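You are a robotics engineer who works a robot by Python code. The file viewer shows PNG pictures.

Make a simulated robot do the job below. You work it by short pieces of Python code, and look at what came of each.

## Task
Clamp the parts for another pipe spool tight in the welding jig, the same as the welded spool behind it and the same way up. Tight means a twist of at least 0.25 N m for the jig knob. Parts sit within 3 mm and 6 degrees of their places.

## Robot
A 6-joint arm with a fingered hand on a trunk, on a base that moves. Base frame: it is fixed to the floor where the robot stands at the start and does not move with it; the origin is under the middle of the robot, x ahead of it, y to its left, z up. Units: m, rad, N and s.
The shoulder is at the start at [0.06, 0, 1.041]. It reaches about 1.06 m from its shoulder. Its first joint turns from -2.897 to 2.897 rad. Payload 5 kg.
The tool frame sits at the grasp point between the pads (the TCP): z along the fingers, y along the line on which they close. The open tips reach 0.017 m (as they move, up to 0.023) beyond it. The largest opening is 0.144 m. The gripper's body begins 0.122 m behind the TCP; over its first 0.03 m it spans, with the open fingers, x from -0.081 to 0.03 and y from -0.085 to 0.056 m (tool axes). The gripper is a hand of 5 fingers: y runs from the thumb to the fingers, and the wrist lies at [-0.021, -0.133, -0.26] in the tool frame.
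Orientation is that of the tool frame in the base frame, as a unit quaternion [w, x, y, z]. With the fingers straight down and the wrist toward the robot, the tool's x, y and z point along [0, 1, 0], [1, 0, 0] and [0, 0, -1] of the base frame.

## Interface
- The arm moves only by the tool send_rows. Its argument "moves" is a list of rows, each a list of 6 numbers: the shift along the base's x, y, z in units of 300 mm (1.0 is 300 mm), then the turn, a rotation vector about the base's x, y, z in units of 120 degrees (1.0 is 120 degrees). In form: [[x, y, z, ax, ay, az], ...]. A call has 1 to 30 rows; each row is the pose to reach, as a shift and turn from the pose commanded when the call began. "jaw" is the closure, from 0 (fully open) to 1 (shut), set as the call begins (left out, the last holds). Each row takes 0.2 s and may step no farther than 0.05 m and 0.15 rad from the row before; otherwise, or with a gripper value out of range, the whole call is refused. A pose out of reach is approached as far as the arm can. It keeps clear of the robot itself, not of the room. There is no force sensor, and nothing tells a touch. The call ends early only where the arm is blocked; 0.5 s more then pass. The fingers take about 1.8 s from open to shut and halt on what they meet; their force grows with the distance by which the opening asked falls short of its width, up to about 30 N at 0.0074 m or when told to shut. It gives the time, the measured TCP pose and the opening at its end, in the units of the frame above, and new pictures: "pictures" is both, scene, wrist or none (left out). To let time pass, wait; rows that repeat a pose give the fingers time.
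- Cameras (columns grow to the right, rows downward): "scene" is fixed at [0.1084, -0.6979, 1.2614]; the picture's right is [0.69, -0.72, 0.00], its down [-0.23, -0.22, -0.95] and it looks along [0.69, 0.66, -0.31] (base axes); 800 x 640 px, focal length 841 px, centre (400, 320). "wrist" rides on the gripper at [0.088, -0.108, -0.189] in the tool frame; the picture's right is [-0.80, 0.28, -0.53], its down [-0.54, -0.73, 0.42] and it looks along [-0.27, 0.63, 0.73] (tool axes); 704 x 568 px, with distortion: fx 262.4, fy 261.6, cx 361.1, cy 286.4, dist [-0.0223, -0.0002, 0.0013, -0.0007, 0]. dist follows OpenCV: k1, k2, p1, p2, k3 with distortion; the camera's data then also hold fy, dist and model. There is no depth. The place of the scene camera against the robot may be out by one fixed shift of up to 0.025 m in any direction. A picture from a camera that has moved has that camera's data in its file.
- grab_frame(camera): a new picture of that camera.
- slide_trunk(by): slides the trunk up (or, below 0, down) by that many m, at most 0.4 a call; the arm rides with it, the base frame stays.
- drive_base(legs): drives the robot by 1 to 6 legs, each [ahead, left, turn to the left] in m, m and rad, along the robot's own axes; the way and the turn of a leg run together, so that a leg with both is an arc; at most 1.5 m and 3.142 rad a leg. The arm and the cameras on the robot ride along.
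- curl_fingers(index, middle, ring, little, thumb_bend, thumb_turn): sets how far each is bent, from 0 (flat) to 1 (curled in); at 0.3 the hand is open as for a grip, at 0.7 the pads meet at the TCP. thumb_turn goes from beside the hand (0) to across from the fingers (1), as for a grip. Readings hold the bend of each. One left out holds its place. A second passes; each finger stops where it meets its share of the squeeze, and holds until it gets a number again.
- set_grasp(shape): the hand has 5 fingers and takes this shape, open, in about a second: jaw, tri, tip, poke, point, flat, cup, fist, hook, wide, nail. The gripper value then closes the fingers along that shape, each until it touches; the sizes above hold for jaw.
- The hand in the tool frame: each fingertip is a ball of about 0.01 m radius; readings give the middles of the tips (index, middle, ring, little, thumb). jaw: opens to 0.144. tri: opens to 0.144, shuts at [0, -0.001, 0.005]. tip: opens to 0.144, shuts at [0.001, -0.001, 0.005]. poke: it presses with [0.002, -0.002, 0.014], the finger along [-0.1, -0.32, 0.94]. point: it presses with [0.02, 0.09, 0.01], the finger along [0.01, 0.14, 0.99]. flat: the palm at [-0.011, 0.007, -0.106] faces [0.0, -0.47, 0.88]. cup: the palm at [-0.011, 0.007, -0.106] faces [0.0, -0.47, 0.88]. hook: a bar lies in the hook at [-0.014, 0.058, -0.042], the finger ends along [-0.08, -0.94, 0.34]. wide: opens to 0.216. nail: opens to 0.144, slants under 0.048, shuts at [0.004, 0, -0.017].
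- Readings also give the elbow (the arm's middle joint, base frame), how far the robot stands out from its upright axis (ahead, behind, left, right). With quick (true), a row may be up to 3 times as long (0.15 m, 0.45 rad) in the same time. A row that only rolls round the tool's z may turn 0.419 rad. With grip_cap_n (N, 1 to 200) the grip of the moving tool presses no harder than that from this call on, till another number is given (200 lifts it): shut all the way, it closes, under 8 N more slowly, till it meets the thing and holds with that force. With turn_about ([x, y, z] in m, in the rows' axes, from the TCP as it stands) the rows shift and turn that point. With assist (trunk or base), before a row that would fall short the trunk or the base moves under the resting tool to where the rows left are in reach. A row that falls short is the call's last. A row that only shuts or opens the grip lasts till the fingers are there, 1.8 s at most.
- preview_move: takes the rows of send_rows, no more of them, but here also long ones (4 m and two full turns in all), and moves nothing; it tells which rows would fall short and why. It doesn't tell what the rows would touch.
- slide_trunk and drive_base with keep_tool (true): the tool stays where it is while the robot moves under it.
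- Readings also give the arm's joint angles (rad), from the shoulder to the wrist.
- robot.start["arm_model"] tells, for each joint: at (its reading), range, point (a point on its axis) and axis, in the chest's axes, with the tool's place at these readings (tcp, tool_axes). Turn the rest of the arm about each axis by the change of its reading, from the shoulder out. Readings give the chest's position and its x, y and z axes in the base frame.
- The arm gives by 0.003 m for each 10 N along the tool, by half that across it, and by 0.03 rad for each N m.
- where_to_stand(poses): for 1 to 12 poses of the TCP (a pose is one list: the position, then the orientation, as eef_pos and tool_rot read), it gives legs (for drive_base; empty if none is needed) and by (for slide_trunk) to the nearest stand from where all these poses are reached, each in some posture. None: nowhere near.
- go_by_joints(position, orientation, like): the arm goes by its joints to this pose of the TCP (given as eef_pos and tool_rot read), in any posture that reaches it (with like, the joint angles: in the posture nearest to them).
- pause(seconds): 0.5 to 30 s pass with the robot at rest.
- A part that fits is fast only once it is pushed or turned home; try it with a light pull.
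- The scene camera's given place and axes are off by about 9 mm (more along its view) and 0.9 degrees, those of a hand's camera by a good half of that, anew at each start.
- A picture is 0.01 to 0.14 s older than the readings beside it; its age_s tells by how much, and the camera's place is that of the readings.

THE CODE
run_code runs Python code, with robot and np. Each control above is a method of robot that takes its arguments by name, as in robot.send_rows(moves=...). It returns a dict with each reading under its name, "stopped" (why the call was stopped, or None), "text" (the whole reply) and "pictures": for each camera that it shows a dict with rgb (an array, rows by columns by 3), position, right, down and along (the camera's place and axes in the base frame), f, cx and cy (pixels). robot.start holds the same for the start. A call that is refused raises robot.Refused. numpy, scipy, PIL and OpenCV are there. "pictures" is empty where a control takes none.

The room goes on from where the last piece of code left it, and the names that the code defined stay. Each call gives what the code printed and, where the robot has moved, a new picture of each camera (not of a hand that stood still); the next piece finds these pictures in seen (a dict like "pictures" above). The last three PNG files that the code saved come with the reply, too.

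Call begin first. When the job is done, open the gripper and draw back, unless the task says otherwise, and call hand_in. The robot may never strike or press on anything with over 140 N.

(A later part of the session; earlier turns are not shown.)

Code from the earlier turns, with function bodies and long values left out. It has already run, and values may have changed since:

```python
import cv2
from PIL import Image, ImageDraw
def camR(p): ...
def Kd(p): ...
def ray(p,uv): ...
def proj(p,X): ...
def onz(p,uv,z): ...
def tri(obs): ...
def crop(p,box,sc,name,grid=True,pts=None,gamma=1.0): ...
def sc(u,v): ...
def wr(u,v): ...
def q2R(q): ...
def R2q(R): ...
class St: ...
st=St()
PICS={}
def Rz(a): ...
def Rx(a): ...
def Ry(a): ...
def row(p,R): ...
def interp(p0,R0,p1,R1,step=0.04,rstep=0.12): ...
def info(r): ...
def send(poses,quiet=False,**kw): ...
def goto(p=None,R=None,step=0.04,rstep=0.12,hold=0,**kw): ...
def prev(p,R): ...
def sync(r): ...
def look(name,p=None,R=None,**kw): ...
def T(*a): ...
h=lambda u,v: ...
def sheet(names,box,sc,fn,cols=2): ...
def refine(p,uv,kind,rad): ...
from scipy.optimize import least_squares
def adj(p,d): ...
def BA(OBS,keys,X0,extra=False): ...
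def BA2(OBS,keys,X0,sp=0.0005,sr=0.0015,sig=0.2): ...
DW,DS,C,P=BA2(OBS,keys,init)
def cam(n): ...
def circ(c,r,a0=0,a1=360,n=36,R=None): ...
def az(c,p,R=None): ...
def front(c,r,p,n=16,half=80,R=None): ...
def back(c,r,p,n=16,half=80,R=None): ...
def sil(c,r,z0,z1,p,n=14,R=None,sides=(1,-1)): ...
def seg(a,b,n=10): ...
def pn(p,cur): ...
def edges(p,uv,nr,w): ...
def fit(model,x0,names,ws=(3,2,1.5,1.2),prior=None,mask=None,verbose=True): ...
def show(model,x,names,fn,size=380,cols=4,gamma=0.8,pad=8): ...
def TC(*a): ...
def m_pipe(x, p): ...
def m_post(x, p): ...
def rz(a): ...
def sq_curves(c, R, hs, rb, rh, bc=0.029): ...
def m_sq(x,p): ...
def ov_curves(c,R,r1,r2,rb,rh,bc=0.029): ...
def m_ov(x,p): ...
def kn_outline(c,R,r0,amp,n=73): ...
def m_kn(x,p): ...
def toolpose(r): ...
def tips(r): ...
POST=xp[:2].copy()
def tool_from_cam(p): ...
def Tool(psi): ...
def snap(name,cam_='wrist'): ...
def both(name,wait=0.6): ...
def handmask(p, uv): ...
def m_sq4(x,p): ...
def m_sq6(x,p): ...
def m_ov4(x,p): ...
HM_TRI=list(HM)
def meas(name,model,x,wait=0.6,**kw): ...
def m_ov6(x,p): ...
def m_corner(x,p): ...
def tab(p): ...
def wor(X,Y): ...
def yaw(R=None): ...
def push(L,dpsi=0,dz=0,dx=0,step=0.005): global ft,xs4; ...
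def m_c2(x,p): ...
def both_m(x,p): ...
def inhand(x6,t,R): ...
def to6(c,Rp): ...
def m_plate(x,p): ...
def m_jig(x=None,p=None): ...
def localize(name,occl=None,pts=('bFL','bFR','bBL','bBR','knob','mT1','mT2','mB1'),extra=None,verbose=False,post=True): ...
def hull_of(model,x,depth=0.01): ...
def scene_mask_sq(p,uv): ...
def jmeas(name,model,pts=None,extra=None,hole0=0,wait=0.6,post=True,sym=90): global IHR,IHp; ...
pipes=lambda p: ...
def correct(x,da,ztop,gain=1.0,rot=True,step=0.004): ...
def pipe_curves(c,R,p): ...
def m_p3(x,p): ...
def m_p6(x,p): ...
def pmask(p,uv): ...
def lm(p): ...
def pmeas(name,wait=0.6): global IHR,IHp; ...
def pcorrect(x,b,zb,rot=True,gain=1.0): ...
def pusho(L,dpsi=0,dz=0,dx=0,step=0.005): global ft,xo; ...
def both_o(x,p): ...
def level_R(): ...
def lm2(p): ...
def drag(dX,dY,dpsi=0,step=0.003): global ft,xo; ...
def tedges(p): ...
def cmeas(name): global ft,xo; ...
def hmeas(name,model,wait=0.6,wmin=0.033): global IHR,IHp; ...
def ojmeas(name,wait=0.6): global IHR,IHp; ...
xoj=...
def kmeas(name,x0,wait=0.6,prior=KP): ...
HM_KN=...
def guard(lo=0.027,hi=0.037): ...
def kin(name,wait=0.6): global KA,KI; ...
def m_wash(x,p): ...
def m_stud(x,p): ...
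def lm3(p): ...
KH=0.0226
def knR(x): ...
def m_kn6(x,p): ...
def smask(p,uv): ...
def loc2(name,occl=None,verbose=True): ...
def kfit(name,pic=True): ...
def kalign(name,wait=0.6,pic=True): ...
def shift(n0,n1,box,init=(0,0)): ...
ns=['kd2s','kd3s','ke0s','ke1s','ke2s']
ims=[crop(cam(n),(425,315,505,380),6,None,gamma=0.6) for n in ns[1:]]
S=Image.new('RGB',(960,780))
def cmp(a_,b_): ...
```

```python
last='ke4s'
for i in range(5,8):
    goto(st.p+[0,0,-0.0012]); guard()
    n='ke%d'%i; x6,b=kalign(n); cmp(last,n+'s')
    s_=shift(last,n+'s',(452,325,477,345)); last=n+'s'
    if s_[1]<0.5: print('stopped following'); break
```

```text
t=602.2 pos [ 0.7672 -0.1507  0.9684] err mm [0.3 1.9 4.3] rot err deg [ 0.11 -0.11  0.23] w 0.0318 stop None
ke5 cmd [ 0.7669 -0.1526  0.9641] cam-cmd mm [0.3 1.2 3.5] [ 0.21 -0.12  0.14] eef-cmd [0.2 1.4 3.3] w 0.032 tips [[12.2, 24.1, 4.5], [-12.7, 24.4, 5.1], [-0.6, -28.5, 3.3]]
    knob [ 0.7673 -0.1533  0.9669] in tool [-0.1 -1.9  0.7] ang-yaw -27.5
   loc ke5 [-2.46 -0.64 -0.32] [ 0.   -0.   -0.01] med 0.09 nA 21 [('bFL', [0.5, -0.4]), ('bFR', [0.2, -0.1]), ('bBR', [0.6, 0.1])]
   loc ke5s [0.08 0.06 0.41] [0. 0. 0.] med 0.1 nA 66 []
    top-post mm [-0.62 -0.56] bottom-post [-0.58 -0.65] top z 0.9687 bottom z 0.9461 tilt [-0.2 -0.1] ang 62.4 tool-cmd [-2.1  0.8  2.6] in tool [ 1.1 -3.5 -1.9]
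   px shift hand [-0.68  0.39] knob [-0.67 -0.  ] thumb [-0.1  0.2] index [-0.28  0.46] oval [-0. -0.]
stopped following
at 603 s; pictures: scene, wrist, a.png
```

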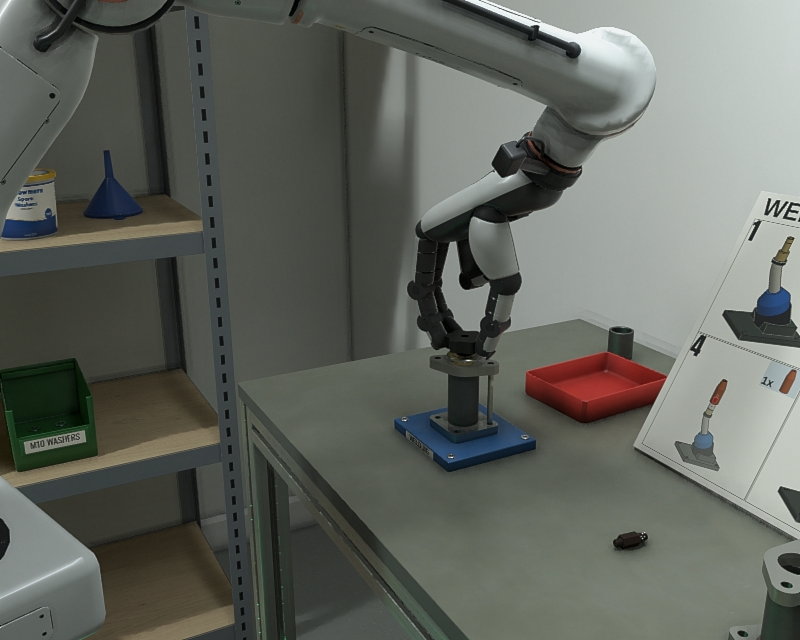

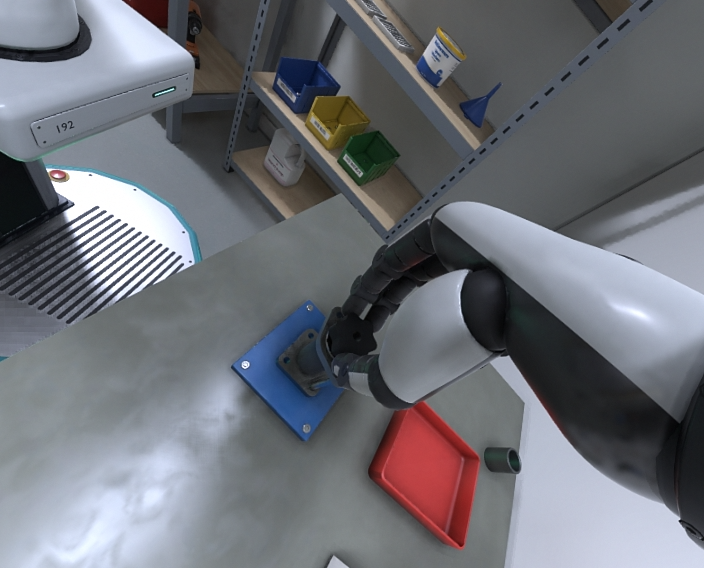

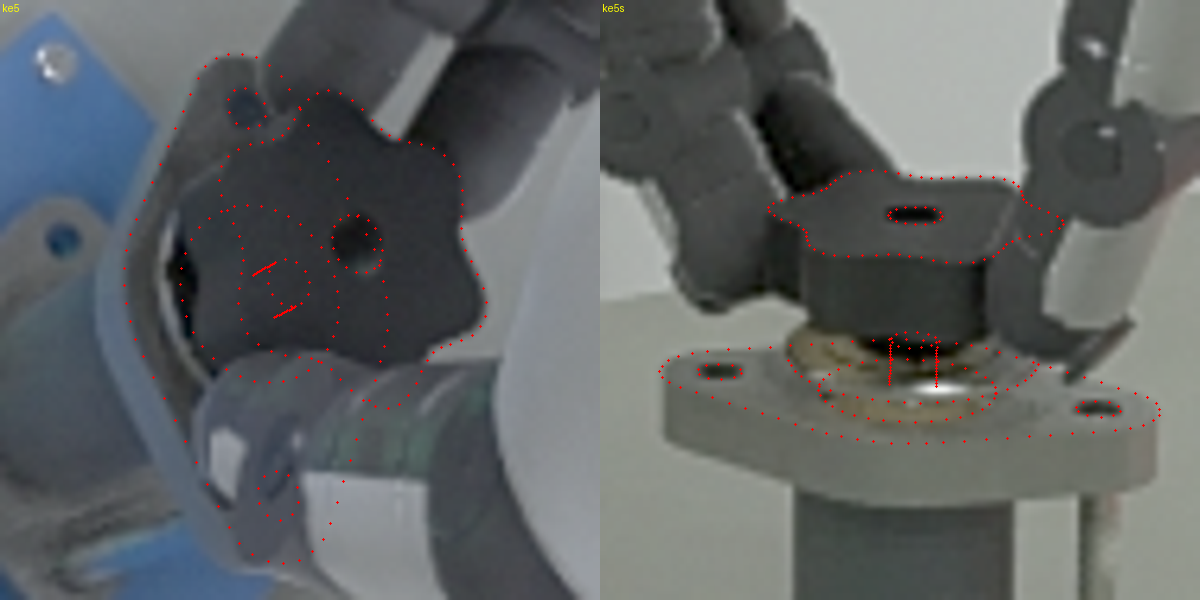

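```python
loc2('kA'); t,R=tool_from_cam(cam('kA')); print('yaw0 tool-cmd',((t-[0.765,-0.1582,1.0])*1000).round(1))
KT=np.array([0.0001,-0.0022,0])
AX=(st.p+st.R@KT)[:2]; print('axis cmd',AX)
def screw(y1,dz=0,dA=(0,0),stepdeg=6,hold=0,**kw):
    global AX
    y0=yaw(); n=int(np.ceil(abs(y1-y0)/stepdeg)); ps=[]
    for i in range(1,n+1):
        f=i/n; R=Tool(y0+(y1-y0)*f); ps.append((np.r_[AX+np.array(dA)*f,st.p[2]+dz*f]-R@KT,R))
    AX=AX+np.array(dA)
    return send(ps+[ps[-1]]*hold,**kw)
screw(60,dz=-0.0003); guard()
x6,b=kalign('kf0')
```

```text
loc kA [-0.24  0.05 -0.47] [-0.  0. -0.] med 0.08 nA 88 [('bFL', [0.2, 0.0]), ('bFR', [-0.1, 0.2]), ('bBL', [0.1, 0.1])]
yaw0 tool-cmd [0.6 1.8 1.8]
axis cmd [ 0.7668 -0.1548]
t=604.3 pos [ 0.768  -0.1517  0.9673] err mm [0.  1.2 3.5] rot err deg [0.2  0.3  0.34] w 0.0311 stop None
kf0 cmd [ 0.768  -0.1529  0.9638] cam-cmd mm [0.5 1.7 2.9] [0.13 0.1  0.39] eef-cmd [0.  1.2 3.6] w 0.0311 tips [[11.8, 22.4, 4.7], [-11.5, 22.9, 5.6], [-0.3, -28.9, 3.7]]
    knob [ 0.7671 -0.1535  0.9661] in tool [ 0.  -2.7  0.6] ang-yaw -25.3
   loc kf0 [-1.44  0.38 -1.26] [-0.01  0.   -0.01] med 0.13 nA 36 [('bFL', [0.4, -0.2]), ('bFR', [0.4, -0.0]), ('bBR', [0.8, 0.0])]
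   loc kf0s [0.12 0.11 0.43] [0. 0. 0.] med 0.09 nA 63 []
    top-post mm [-0.57 -0.44] bottom-post [-0.74 -0.46] top z 0.9686 bottom z 0.9460 tilt [-0.1  0.4] ang 35.1 tool-cmd [-1.3  1.   2.9] in tool [ 1.  -4.4 -1.9]
at 605 s; pictures: scene, wrist, a.png
```

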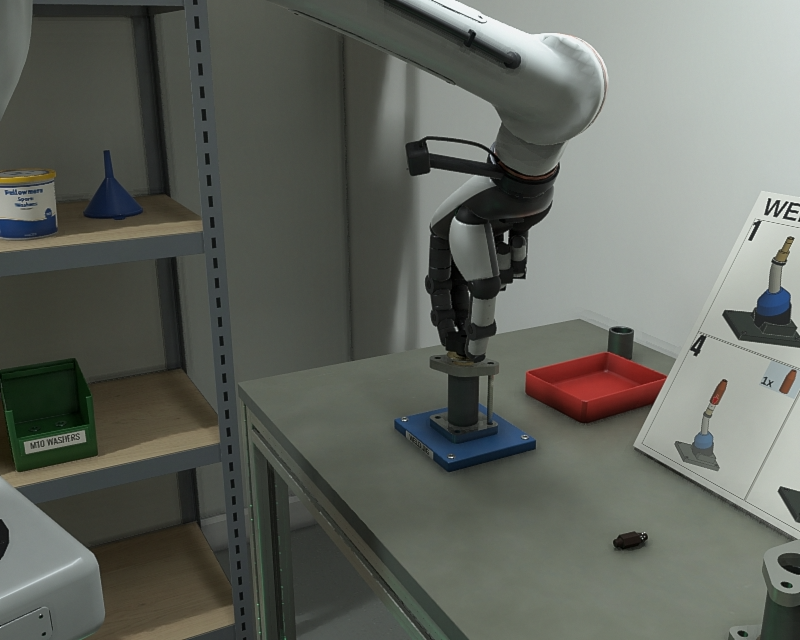

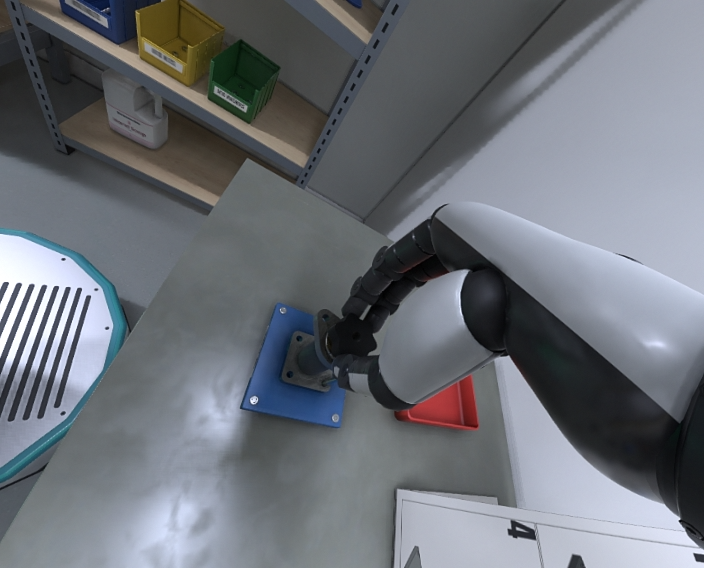

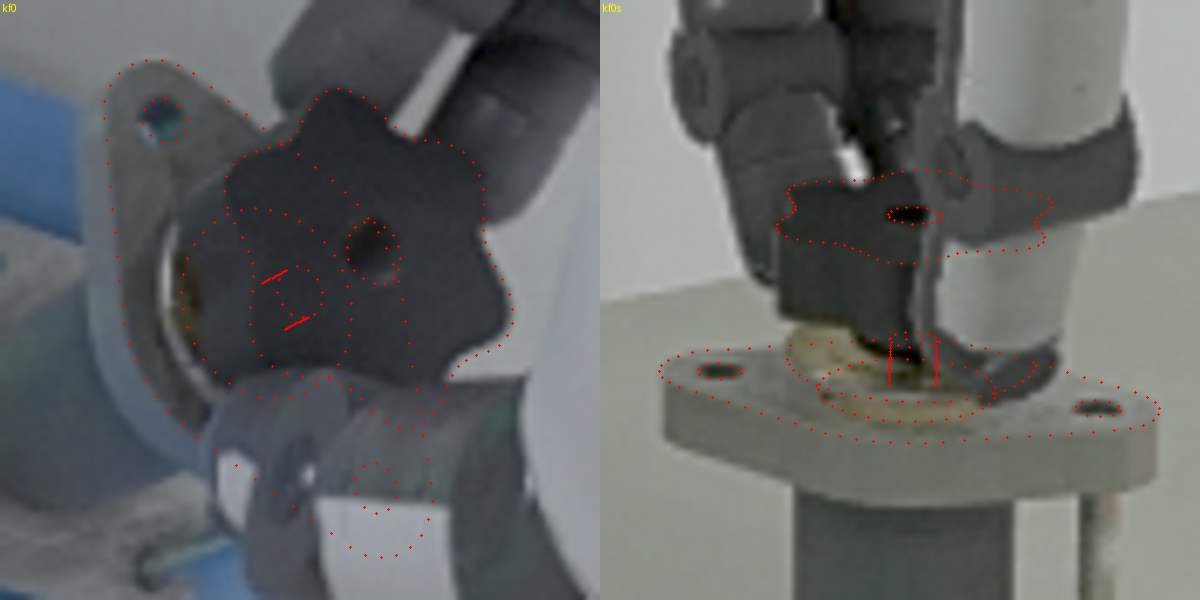

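```python
KT=np.array([0.0019,-0.0022,0]); AX=(st.p+st.R@KT)[:2]
screw(20,dz=-0.0002,dA=np.array([0.7647,-0.1555])-AX); guard()
x6,b=kalign('kf1')
screw(-25,dz=-0.0002); guard()
x6,b=kalign('kf2')
screw(-70,dz=-0.0002); guard()
x6,b=kalign('kf3'); print(st.last['joint angles'])
```

```text
t=606.6 pos [ 0.7683 -0.1541  0.967 ] err mm [0.9 2.4 3.4] rot err deg [-0.07 -0.09  0.04] w 0.0311 stop None
kf1 cmd [ 0.7674 -0.1565  0.9636] cam-cmd mm [-0.4  2.   3.9] [-0.26 -0.14  0.15] eef-cmd [0.9 2.4 3.4] w 0.0311 tips [[12.3, 23.3, 5.2], [-11.5, 22.9, 5.6], [1.0, -28.6, 3.1]]
    knob [ 0.7646 -0.1546  0.967 ] in tool [ 0.7 -2.2  0.5] ang-yaw -26.0
   loc kf1 [0.24 0.35 1.  ] [-0.    0.01 -0.01] med 0.08 nA 35 [('bFL', [0.2, -0.1]), ('bFR', [0.3, -0.1]), ('bBL', [0.2, 0.2])]
   loc kf1s [0.08 0.06 0.47] [ 0.  0. -0.] med 0.08 nA 67 []
    top-post mm [-0.66  0.04] bottom-post [-1.02 -0.03] top z 0.9686 bottom z 0.9460 tilt [-0.2  0.9] ang -6.4 tool-cmd [0.2 1.5 3.2] in tool [ 1.6 -3.7 -1.8]
t=609.2 pos [ 0.7659 -0.1564  0.9676] err mm [0.  1.8 4.2] rot err deg [-0.1  -0.06  0.09] w 0.0308 stop None
kf2 cmd [ 0.7659 -0.1582  0.9634] cam-cmd mm [0.4 2.3 3.5] [-0.13  0.04  0.22] eef-cmd [0.  1.8 4.2] w 0.0308 tips [[12.3, 23.3, 5.2], [-11.5, 22.9, 5.6], [-0.4, -28.3, 4.3]]
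    knob [ 0.7644 -0.1545  0.9667] in tool [ 0.4 -2.3  0.2] ang-yaw -25.4
   loc kf2 [ 1.11  0.39 -0.03] [0.01 0.   0.  ] med 0.09 nA 36 [('bFL', [0.3, -0.2]), ('bFR', [-0.0, -0.3]), ('bBL', [0.2, 0.0])]
   loc kf2s [0.21 0.17 0.72] [ 0.  0. -0.] med 0.11 nA 44 []
    top-post mm [-0.5  -0.17] bottom-post [-0.61 -0.2 ] top z 0.9681 bottom z 0.9455 tilt [-0.1  0.3] ang -49.3 tool-cmd [-0.   1.3  4. ] in tool [ 0.8 -2.7 -0.7]
t=611.7 pos [ 0.7632 -0.1562  0.9673] err mm [-0.5  2.   4.1] rot err deg [-0.19 -0.27  0.28] w 0.0304 stop None
kf3 cmd [ 0.7637 -0.1582  0.9632] cam-cmd mm [-1.4  2.   3.2] [-0.08 -0.11  0.25] eef-cmd [-0.5  2.   4. ] w 0.0304 tips [[12.3, 23.3, 5.2], [-11.5, 22.9, 5.6], [-0.4, -28.3, 4.3]]
    knob [ 0.7626 -0.1546  0.9659] in tool [ 0.9 -1.4  0.5] ang-yaw -23.4
   loc kf3 [ 0.05 -1.2   1.12] [0.01 0.   0.  ] med 0.08 nA 27 [('bFL', [0.5, -0.3]), ('bBL', [-0.3, -0.5]), ('bBR', [0.1, -0.4])]
   loc kf3s [0.14 0.05 0.57] [ 0.  0. -0.] med 0.11 nA 39 []
    top-post mm [-0.46  0.39] bottom-post [-0.6   0.38] top z 0.9678 bottom z 0.9452 tilt [-0.   0.4] ang -92.7 tool-cmd [-0.6  0.6  2.9] in tool [ 1.8 -2.8 -1.7]
[0.131, 0.089, 0.0, 1.983, -1.035, 1.037, 1.248]
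at 612 s; pictures: scene, wrist, a.png
```

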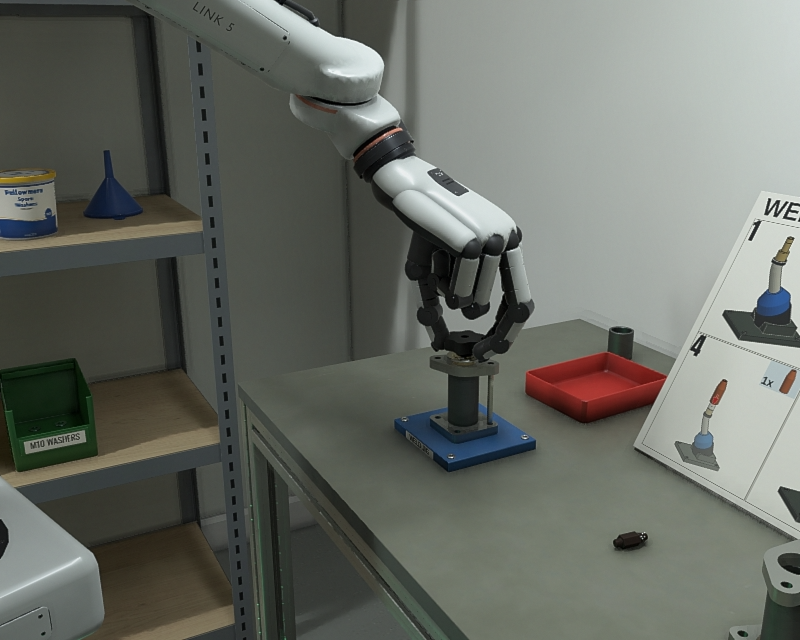

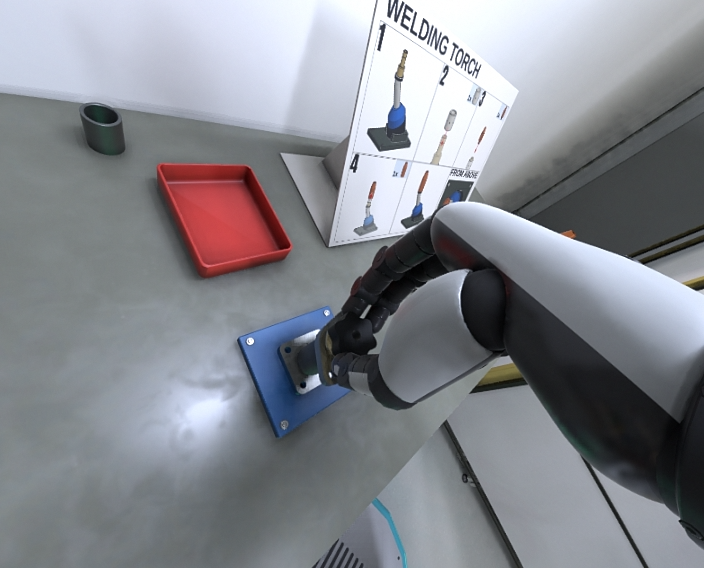

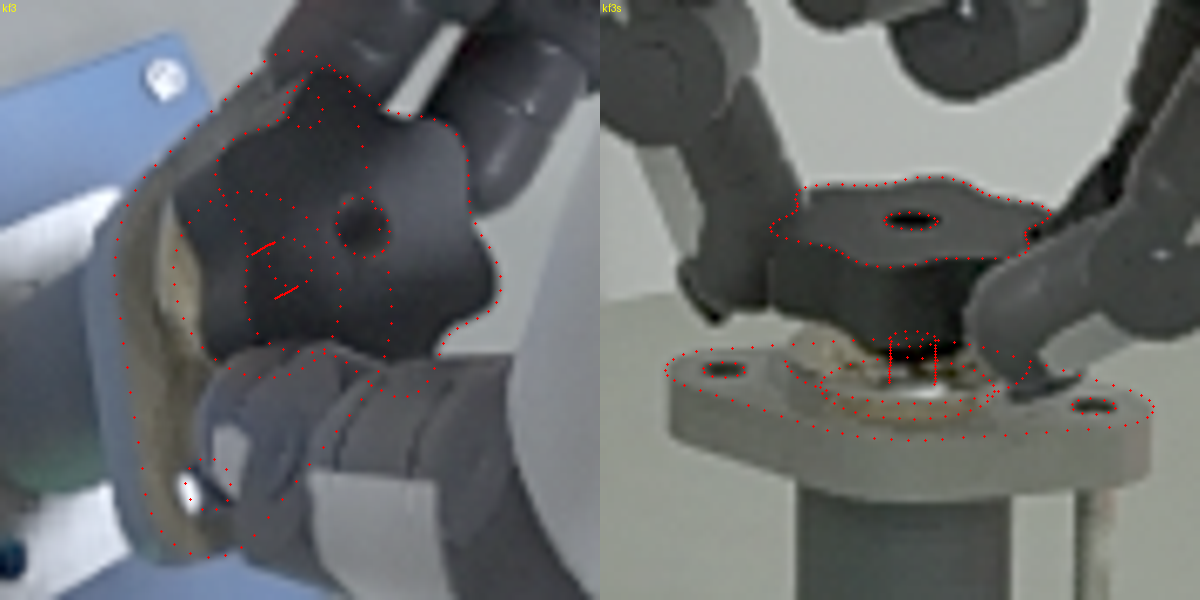

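```python
screw(-115,dz=-0.0001,dA=(0.0002,0.0003)); guard()
x6,b=kalign('kf4'); print(st.last['joint angles'])
goto(st.p+[0,0,0.0035],step=0.002); guard()
x6,b=kalign('kf5')
print('knob px',shift('kf4s','kf5s',(452,328,477,345)).round(2),'hand',shift('kf4s','kf5s',(400,180,510,260)).round(2))
```

```text
t=614.3 pos [ 0.7619 -0.1544  0.9653] err mm [-0.3  2.   2.2] rot err deg [0.25 0.06 0.4 ] w 0.0289 stop None
kf4 cmd [ 0.7622 -0.1564  0.9631] cam-cmd mm [0.5 3.  2.3] [0.35 0.05 0.4 ] eef-cmd [-0.6  2.2  1.7] w 0.0316 tips [[12.5, 23.9, 4.9], [-12.4, 20.8, 4.8], [0.2, -27.4, 3.0]]
    knob [ 0.7633 -0.1534  0.9651] in tool [ 0.6 -0.2  0.4] ang-yaw -20.6
   loc kf4 [ 0.94 -1.79  0.54] [0.01 0.   0.01] med 0.14 nA 34 [('bFL', [0.6, -0.3]), ('bBL', [0.1, -0.1]), ('bBR', [0.1, 0.0])]
   loc kf4s [0.09 0.04 0.54] [0. 0. 0.] med 0.09 nA 40 []
    top-post mm [0.08 0.89] bottom-post [0.56 0.17] top z 0.9686 bottom z 0.9460 tilt [-1.8 -1.2] ang -134.4 tool-cmd [-0.3  1.2  3.2] in tool [ 1.6 -2.1 -2.3]
[0.082, 0.353, 0.0, 1.637, -1.129, 1.721, 1.562]
t=615.4 pos [ 0.7615 -0.1541  0.9652] err mm [-0.7  2.3 -1.4] rot err deg [0.16 0.2  0.51] w 0.0318 stop None
kf5 cmd [ 0.7622 -0.1564  0.9666] cam-cmd mm [-0.3  3.1 -0.3] [0.33 0.41 0.44] eef-cmd [-0.7  2.4 -1.4] w 0.0318 tips [[12.5, 23.9, 4.9], [-12.4, 20.8, 4.8], [0.2, -27.4, 3.0]]
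    knob [ 0.7629 -0.1534  0.966 ] in tool [ 0.9 -0.3  0.4] ang-yaw -20.8
   loc kf5 [ 0.16 -1.6   0.16] [ 0.01 -0.01  0.01] med 0.12 nA 35 [('bFL', [0.1, -0.4]), ('bBL', [-0.0, -0.4]), ('bBR', [0.0, 0.2])]
   loc kf5s [0.07 0.07 0.58] [0. 0. 0.] med 0.09 nA 47 []
    top-post mm [-0.31  0.51] bottom-post [-0.03 -0.03] top z 0.9680 bottom z 0.9454 tilt [-1.4 -0.7] ang -134.6 tool-cmd [-0.1  1.5  0.4] in tool [ 1.4 -1.3 -1. ]
knob px [-0.09 -0.31] hand [ 0.11 -0.49]
at 616 s; pictures: scene, wrist, a.png
```

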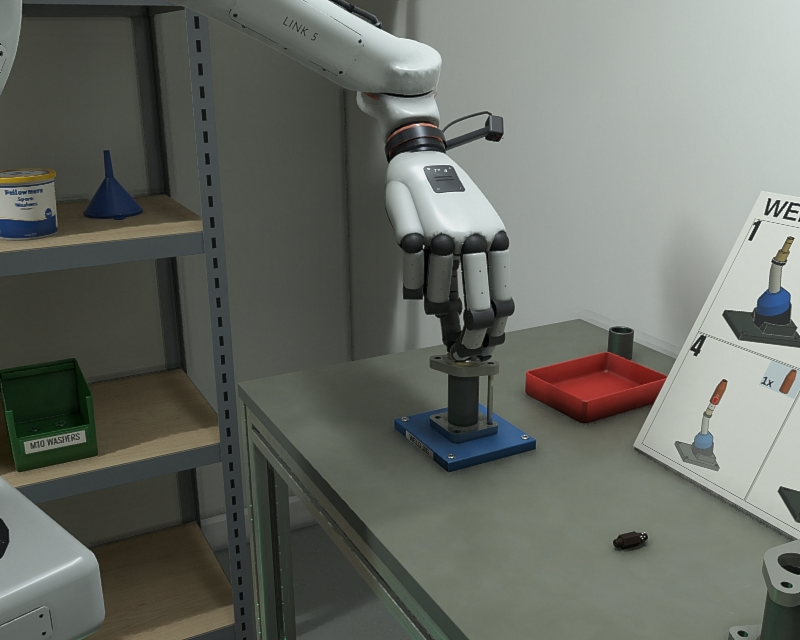

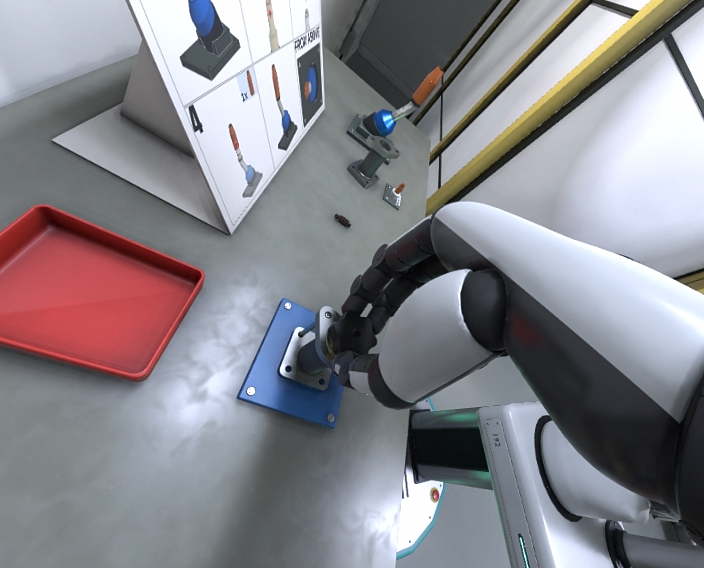

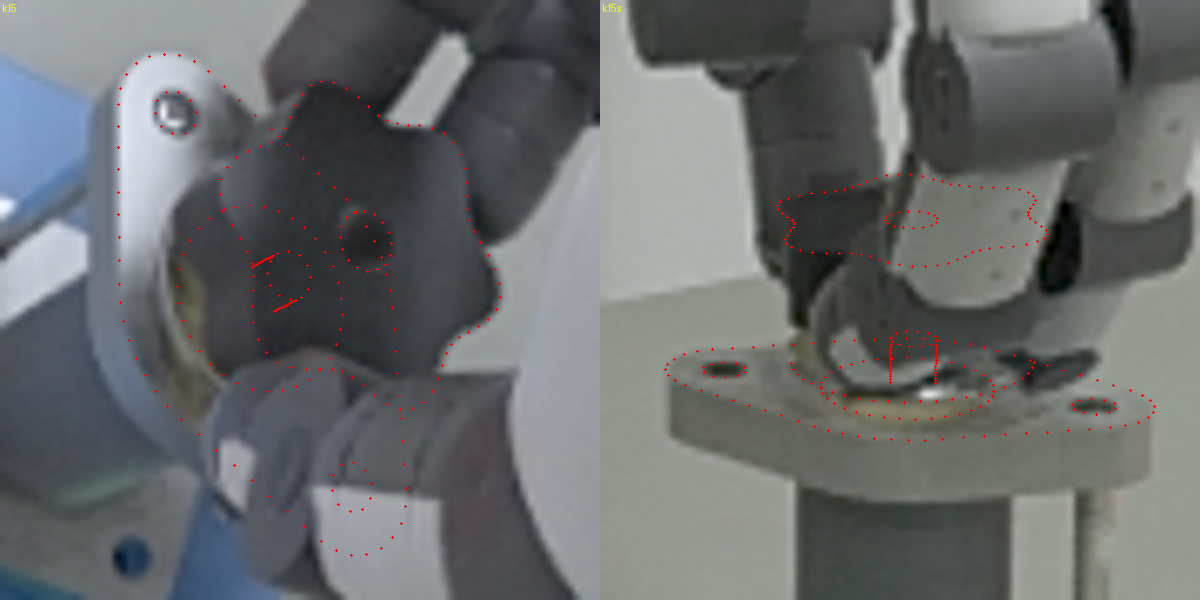

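```python
goto(st.p+[0,0,-0.0025])
goto(jaw=0.56,hold=4); print(st.last['width'])
assert st.last['width']>0.058
goto(st.p+[0,0,0.035],step=0.012)
screw(90,stepdeg=8)
HM=HM_TRI
def kfree(name,x0,wait=0.6,pic=True,quiet=False):
    t,R=both(name,wait); C.pop(name,None); c=np.array(x0[:3])
    H=np.r_[kn_outline(c,np.eye(3),0.023,0),kn_outline(c-[0,0,KH],np.eye(3),0.020,0)]
    tp=[np.concatenate([circ(t+R@np.array(st.last['fingertips'][i])+[0,0,dz],0.012,n=9) for dz in(-0.013,0.02)]) for i in (0,1,4)]
    loc2(name,[H]+tp,verbose=not quiet); loc2(name+'s',[H]+tp,verbose=not quiet)
    def score(a):
        s=0
        for n in (name,name+'s'):
            p=cam(n); uv,nr=pn(p,kn_outline(c,Rz(a),0.0199,0.0021)); g=cv2.GaussianBlur(p['rgb'].astype(np.float32).mean(2),(0,0),0.6)
            from scipy.ndimage import map_coordinates as mc
            f=lambda q: mc(np.sqrt(g),[q[:,1],q[:,0]],order=1)
            s+=np.sum(np.clip(f(uv+nr)-f(uv-nr),-1.5,1.5)*np.sign(((uv-uv.mean(0))*nr).sum(1))*smask(p,uv))
        return s
    a0=np.degrees(x0[3]*20); A=a0+np.arange(-30,30,2.); a=A[np.argmax([score(a) for a in A])]
    x6=fit(m_kn6,np.r_[c,np.radians(a)/20,0,0],[name,name+'s'],mask=smask,prior=[0.002,0.002,0.003,0.005,0.002,0.002],verbose=False)
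    t,R=tool_from_cam(cam(name))
    print('    knob-post mm',((x6[:2]-POST)*1000).round(2),'top z %.4f'%x6[2],'tilt',np.degrees(x6[4:]*20).round(1),'ang %.1f'%np.degrees(x6[3]*20),'tool-cmd',((t-st.p)*1000).round(1),'in tool',(R.T@(x6[:3]-t)*1000).round(1))
    if pic: show(lambda x,p:m_kn6(x,p)+m_ov6(xoj,p),x6,[name,name+'s'],'a.png',size=600,pad=8,gamma=0.6)
    return x6
xkn=kfree('kg0',np.r_[POST,0.9678,np.radians(-134.6)/20,0,0])
```

```text
t=616.4 pos [ 0.7615 -0.1541  0.965 ] err mm [-0.7  2.3  0.9] rot err deg [0.16 0.2  0.51] w 0.0318 stop None
t=618.7 pos [ 0.7635 -0.1549  0.9652] err mm [1.3 1.5 1.1] rot err deg [0.27 0.17 0.51] w 0.0637 stop None
0.0637
t=619.9 pos [ 0.7615 -0.1536  0.9995] err mm [-0.7  2.8  0.4] rot err deg [0.25 0.06 0.51] w 0.0637 stop None
t=625.5 pos [ 0.7678 -0.1513  1.0014] err mm [1.  1.7 2.3] rot err deg [ 0.11 -0.34  0.23] w 0.0637 stop None
kg0 cmd [ 0.7668 -0.153   0.9991] cam-cmd mm [1.2 1.5 1.5] [ 0.26 -0.01 -0.  ] eef-cmd [1.1 1.9 2. ] w 0.0637 tips [[13.0, 41.4, 5.7], [-13.0, 42.3, 5.5], [-0.3, -43.6, 3.7]]
   loc kg0 [-1.75 -1.18 -0.84] [ 0.   -0.   -0.01] med 0.1 nA 18 [('bFL', [0.3, 0.0]), ('bFR', [0.4, 0.2]), ('bBR', [0.5, -0.1])]
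   loc kg0s [0.08 0.07 0.46] [ 0.  0. -0.] med 0.11 nA 64 []
    knob-post mm [-0.4  -0.23] top z 0.9678 tilt [-0.6  0.1] ang -135.7 tool-cmd [-1.   1.4  1.7] in tool [ 1.9 -3.5 33. ]
at 626 s; pictures: scene, wrist, a.png
```

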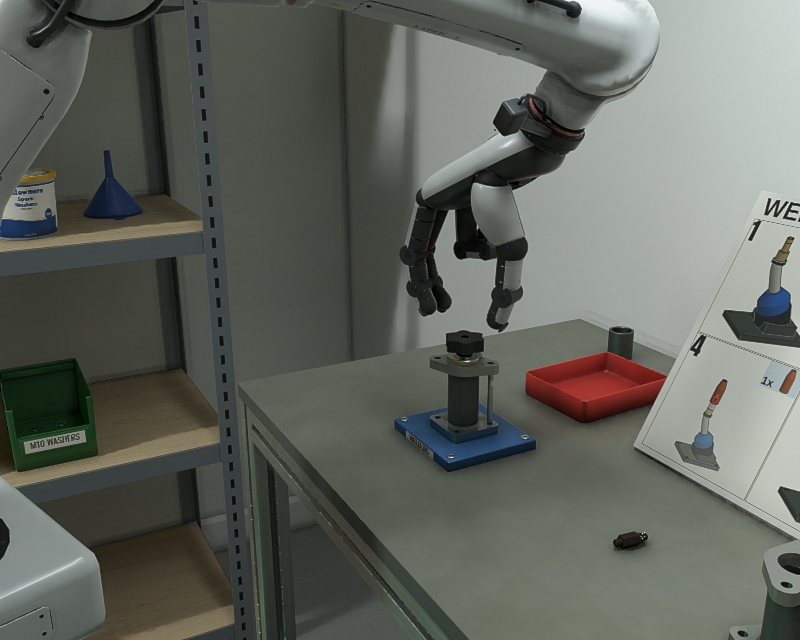

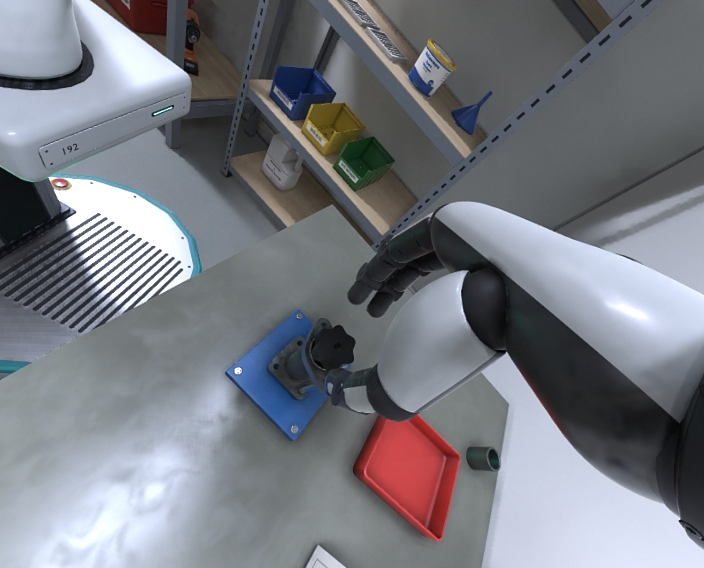

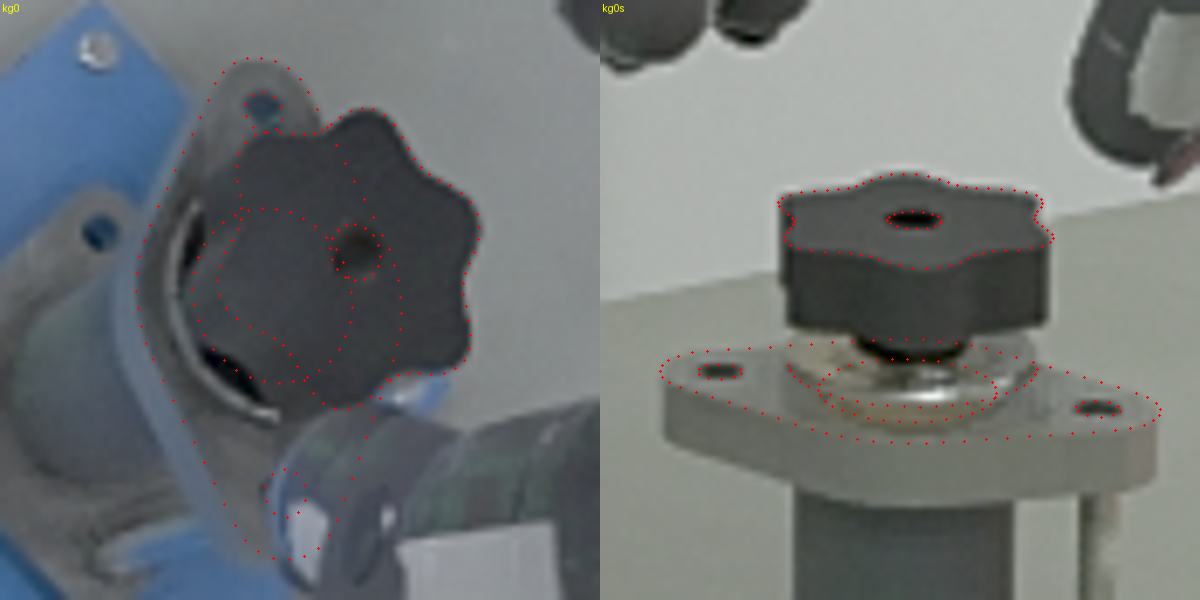

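```python
KT=np.array([0.0010,-0.0028,0]); AX0=np.array([0.7644,-0.1562]); AX=AX0.copy()
st.last=robot.set_grasp(shape='tip'); goto(jaw=0.58,hold=3)
def startyaw(xkn,ymax=100):
    a=np.degrees(xkn[3]*20)+30
    return a+60*np.floor((ymax-a)/60)
def down_to(xkn,y0):
    R=Tool(y0)
    if abs(y0-yaw())>1: screw(y0,stepdeg=8,quiet=True)
    goto(np.r_[AX,st.p[2]]-R@KT,R,quiet=True)
    goto(np.r_[AX,xkn[2]-0.0027]-R@KT,R,step=0.008,quiet=True)
y0=startyaw(xkn); print(y0)
down_to(xkn,y0)
x=kfree('kh0',xkn,pic=False,quiet=True)
goto(jaw=0.68,hold=1,grip_cap_n=8,quiet=True); goto(jaw=1.0,hold=6,grip_cap_n=8,quiet=True); goto(jaw=1.0,hold=2,grip_cap_n=16)
HM=HM_KN; KI=np.array([0.0,-0.0019,0.0005]); KA=-30
x6,b=kalign('kh1')
```

```text
t=629.3 pos [ 0.7679 -0.1511  1.0012] err mm [1.1 1.9 2.1] rot err deg [ 0.11 -0.   -0.11] w 0.06 stop None
74.32005011444048
kh0 cmd [ 0.7661 -0.1538  0.9651] cam-cmd mm [-0.6  0.9  0.5] [-0.14 -0.11  0.33] eef-cmd [0.7 1.4 1.5] w 0.06 tips [[0.0, 40.1, 5.1], [-13.1, -4.4, -66.5], [0.0, -41.0, 3.7]]
    knob-post mm [-0.63 -0.05] top z 0.9678 tilt [-0.6  0.3] ang -135.5 tool-cmd [-2.   1.3  0.5] in tool [-0.2 -2.4 -2.2]
t=637.0 pos [ 0.7669 -0.1527  0.9666] err mm [0.8 1.1 1.5] rot err deg [-0.23  0.03  0.17] w 0.0304 stop None
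kh1 cmd [ 0.7661 -0.1538  0.9651] cam-cmd mm [-0.5  0.5  0.5] [-0.17 -0.11  0.28] eef-cmd [0.8 1.1 1.5] w 0.0304 tips [[0.6, 23.8, 6.0], [-11.5, -3.1, -83.6], [-0.6, -27.3, 4.4]]
    knob [ 0.7668 -0.1539  0.9651] in tool [-1.3 -0.3  0.5] ang-yaw -29.7
   loc kh1 [-1.2  -0.84 -0.43] [ 0.  0. -0.] med 0.09 nA 39 [('bFL', [0.5, -0.3]), ('bFR', [0.4, -0.1]), ('bBR', [0.5, 0.0])]
   loc kh1s [0.08 0.09 0.46] [ 0.  0. -0.] med 0.09 nA 52 []
    top-post mm [-0.41 -0.09] bottom-post [-0.76 -0.02] top z 0.9678 bottom z 0.9452 tilt [0.2 0.9] ang 45.2 tool-cmd [-2.   0.9  0.5] in tool [-0.3 -2.1 -2.2]
at 638 s; pictures: scene, wrist, a.png
```

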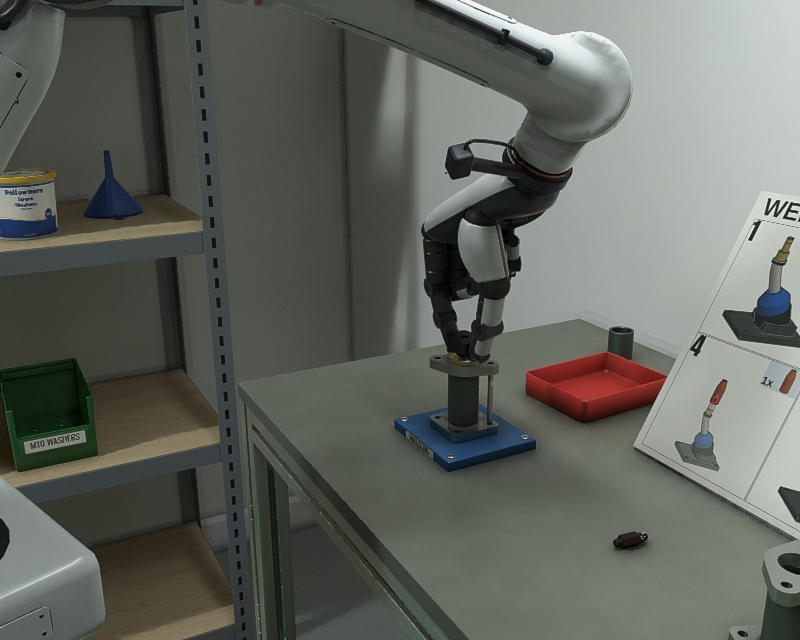

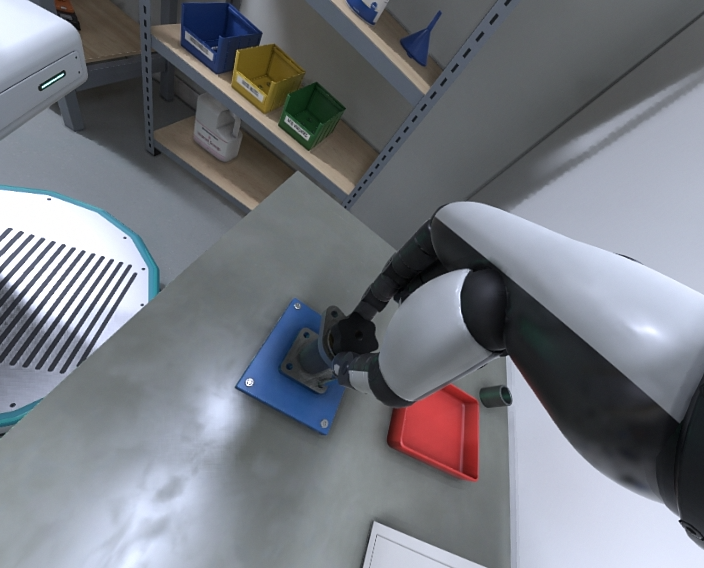

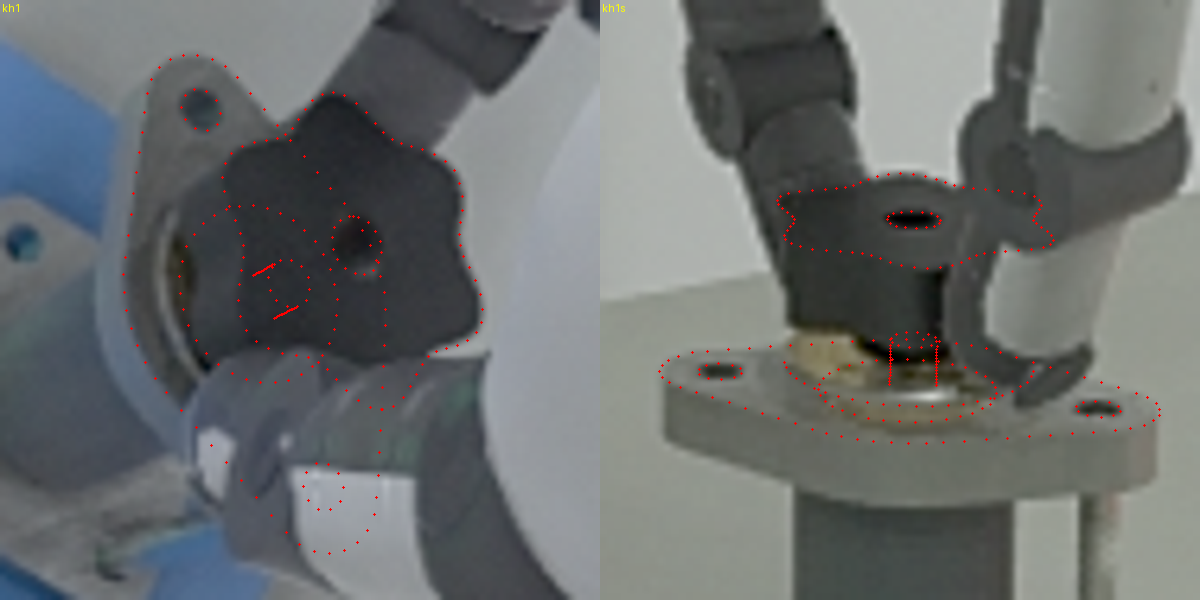

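```python
PITCH=0.0015
def guard(lo=0.026,hi=0.040):
    w=st.last['width']; assert lo<w<hi and not st.last['stopped'],('grip?',w,st.last['stopped'])
def turn(y1,name,lagmax=6,**kw):
    screw(y1,dz=PITCH*(y1-yaw())/360,quiet=True,**kw); guard()
    x=kin(name,0.5)
    return KA
for i,y1 in enumerate((30,-15,-60,-110)):
    ka=turn(y1,'ki%d'%i)
    if ka>-24: print('lag'); break
```

```text
ki0 cmd [ 0.7673 -0.1557  0.9649] cam-cmd mm [-0.7  0.9  1.4] [-0.01  0.14 -0.07] eef-cmd [-1.3  2.5  2.2] w 0.0298 tips [[1.2, 23.1, 5.5], [-11.5, -3.1, -83.6], [-0.2, -28.4, 3.3]]
    knob [ 0.766  -0.1561  0.9659] in tool [-0.9 -1.2  0.4] ang-yaw -28.9
ki1 cmd [ 0.7668 -0.1579  0.9647] cam-cmd mm [-0.9  2.1  1.5] [-0.04  0.28  0.24] eef-cmd [0.1 3.7 1.7] w 0.0291 tips [[1.2, 23.1, 5.5], [-11.5, -3.1, -83.6], [-0.2, -28.4, 3.3]]
    knob [ 0.764  -0.1562  0.9661] in tool [-0.9 -1.7  0.1] ang-yaw -29.3
ki2 cmd [ 0.7649 -0.1591  0.9645] cam-cmd mm [-0.5  2.3  1.3] [ 0.07 -0.05  0.03] eef-cmd [0.4 4.9 1.7] w 0.0294 tips [[0.2, 22.6, 5.0], [-11.5, -3.1, -83.6], [-0.2, -28.4, 3.3]]
    knob [ 0.7627 -0.1559  0.9656] in tool [-1.1 -1.6  0.3] ang-yaw -29.2
ki3 cmd [ 0.7625 -0.1585  0.9643] cam-cmd mm [0.4 2.7 1. ] [ 0.04 -0.08  0.21] eef-cmd [1.1 4.7 2.4] w 0.0298 tips [[0.2, 22.6, 5.0], [-11.5, -3.1, -83.6], [-0.2, -28.4, 3.3]]
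    knob [ 0.7619 -0.1544  0.9647] in tool [-1.4 -1.   0.6] ang-yaw -29.2
at 648 s; pictures: scene, wrist
```

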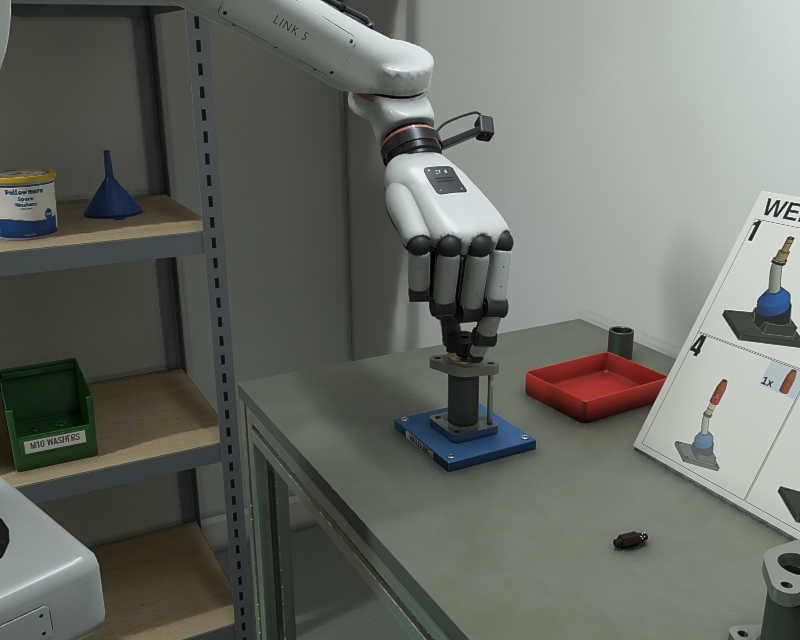

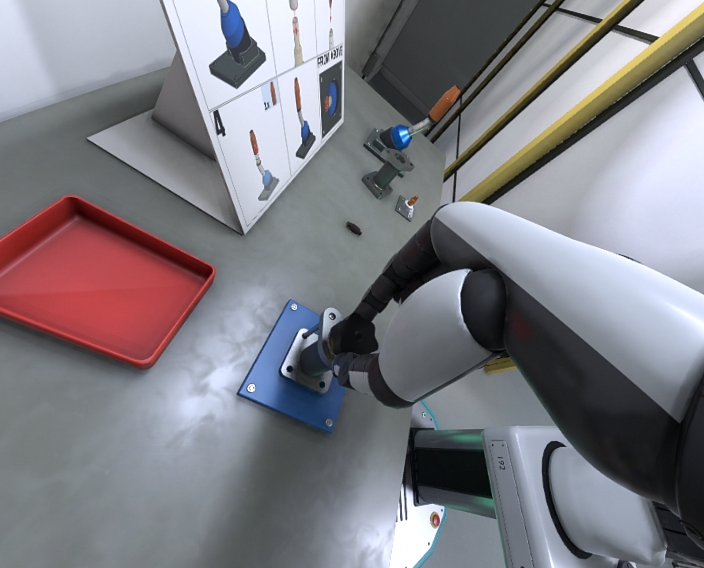

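```python
TOT=[(0,0.9678)]; turned=0
def release_and_back(name):
    global HM,xkn,AX
    a=yaw()+KA
    goto(jaw=0.58,hold=4,quiet=True); assert st.last['width']>0.055
    goto(st.p+[0,0,0.033],step=0.012,quiet=True)
    x0=np.r_[xkn[:3],np.radians(a)/20,0,0]
    screw(startyaw(x0),stepdeg=8,quiet=True); HM=HM_TRI
    xkn=kfree(name,x0,quiet=True); return xkn
release_and_back('kj0')
```

```text
kj0 cmd [ 0.7663 -0.1539  0.9973] cam-cmd mm [1.3 0.8 1.3] [-0.1   0.09 -0.13] eef-cmd [1.  2.4 2.2] w 0.0597 tips [[0.5, 39.6, 5.8], [-11.7, -4.4, -66.8], [0.1, -41.8, 4.6]]
    knob-post mm [-0.7  -0.14] top z 0.9672 tilt [-0.6  0.2] ang -138.9 tool-cmd [-1.2  1.3  1.4] in tool [ 0.6 -2.7 31.5]
at 657 s; pictures: scene, wrist, a.png
```

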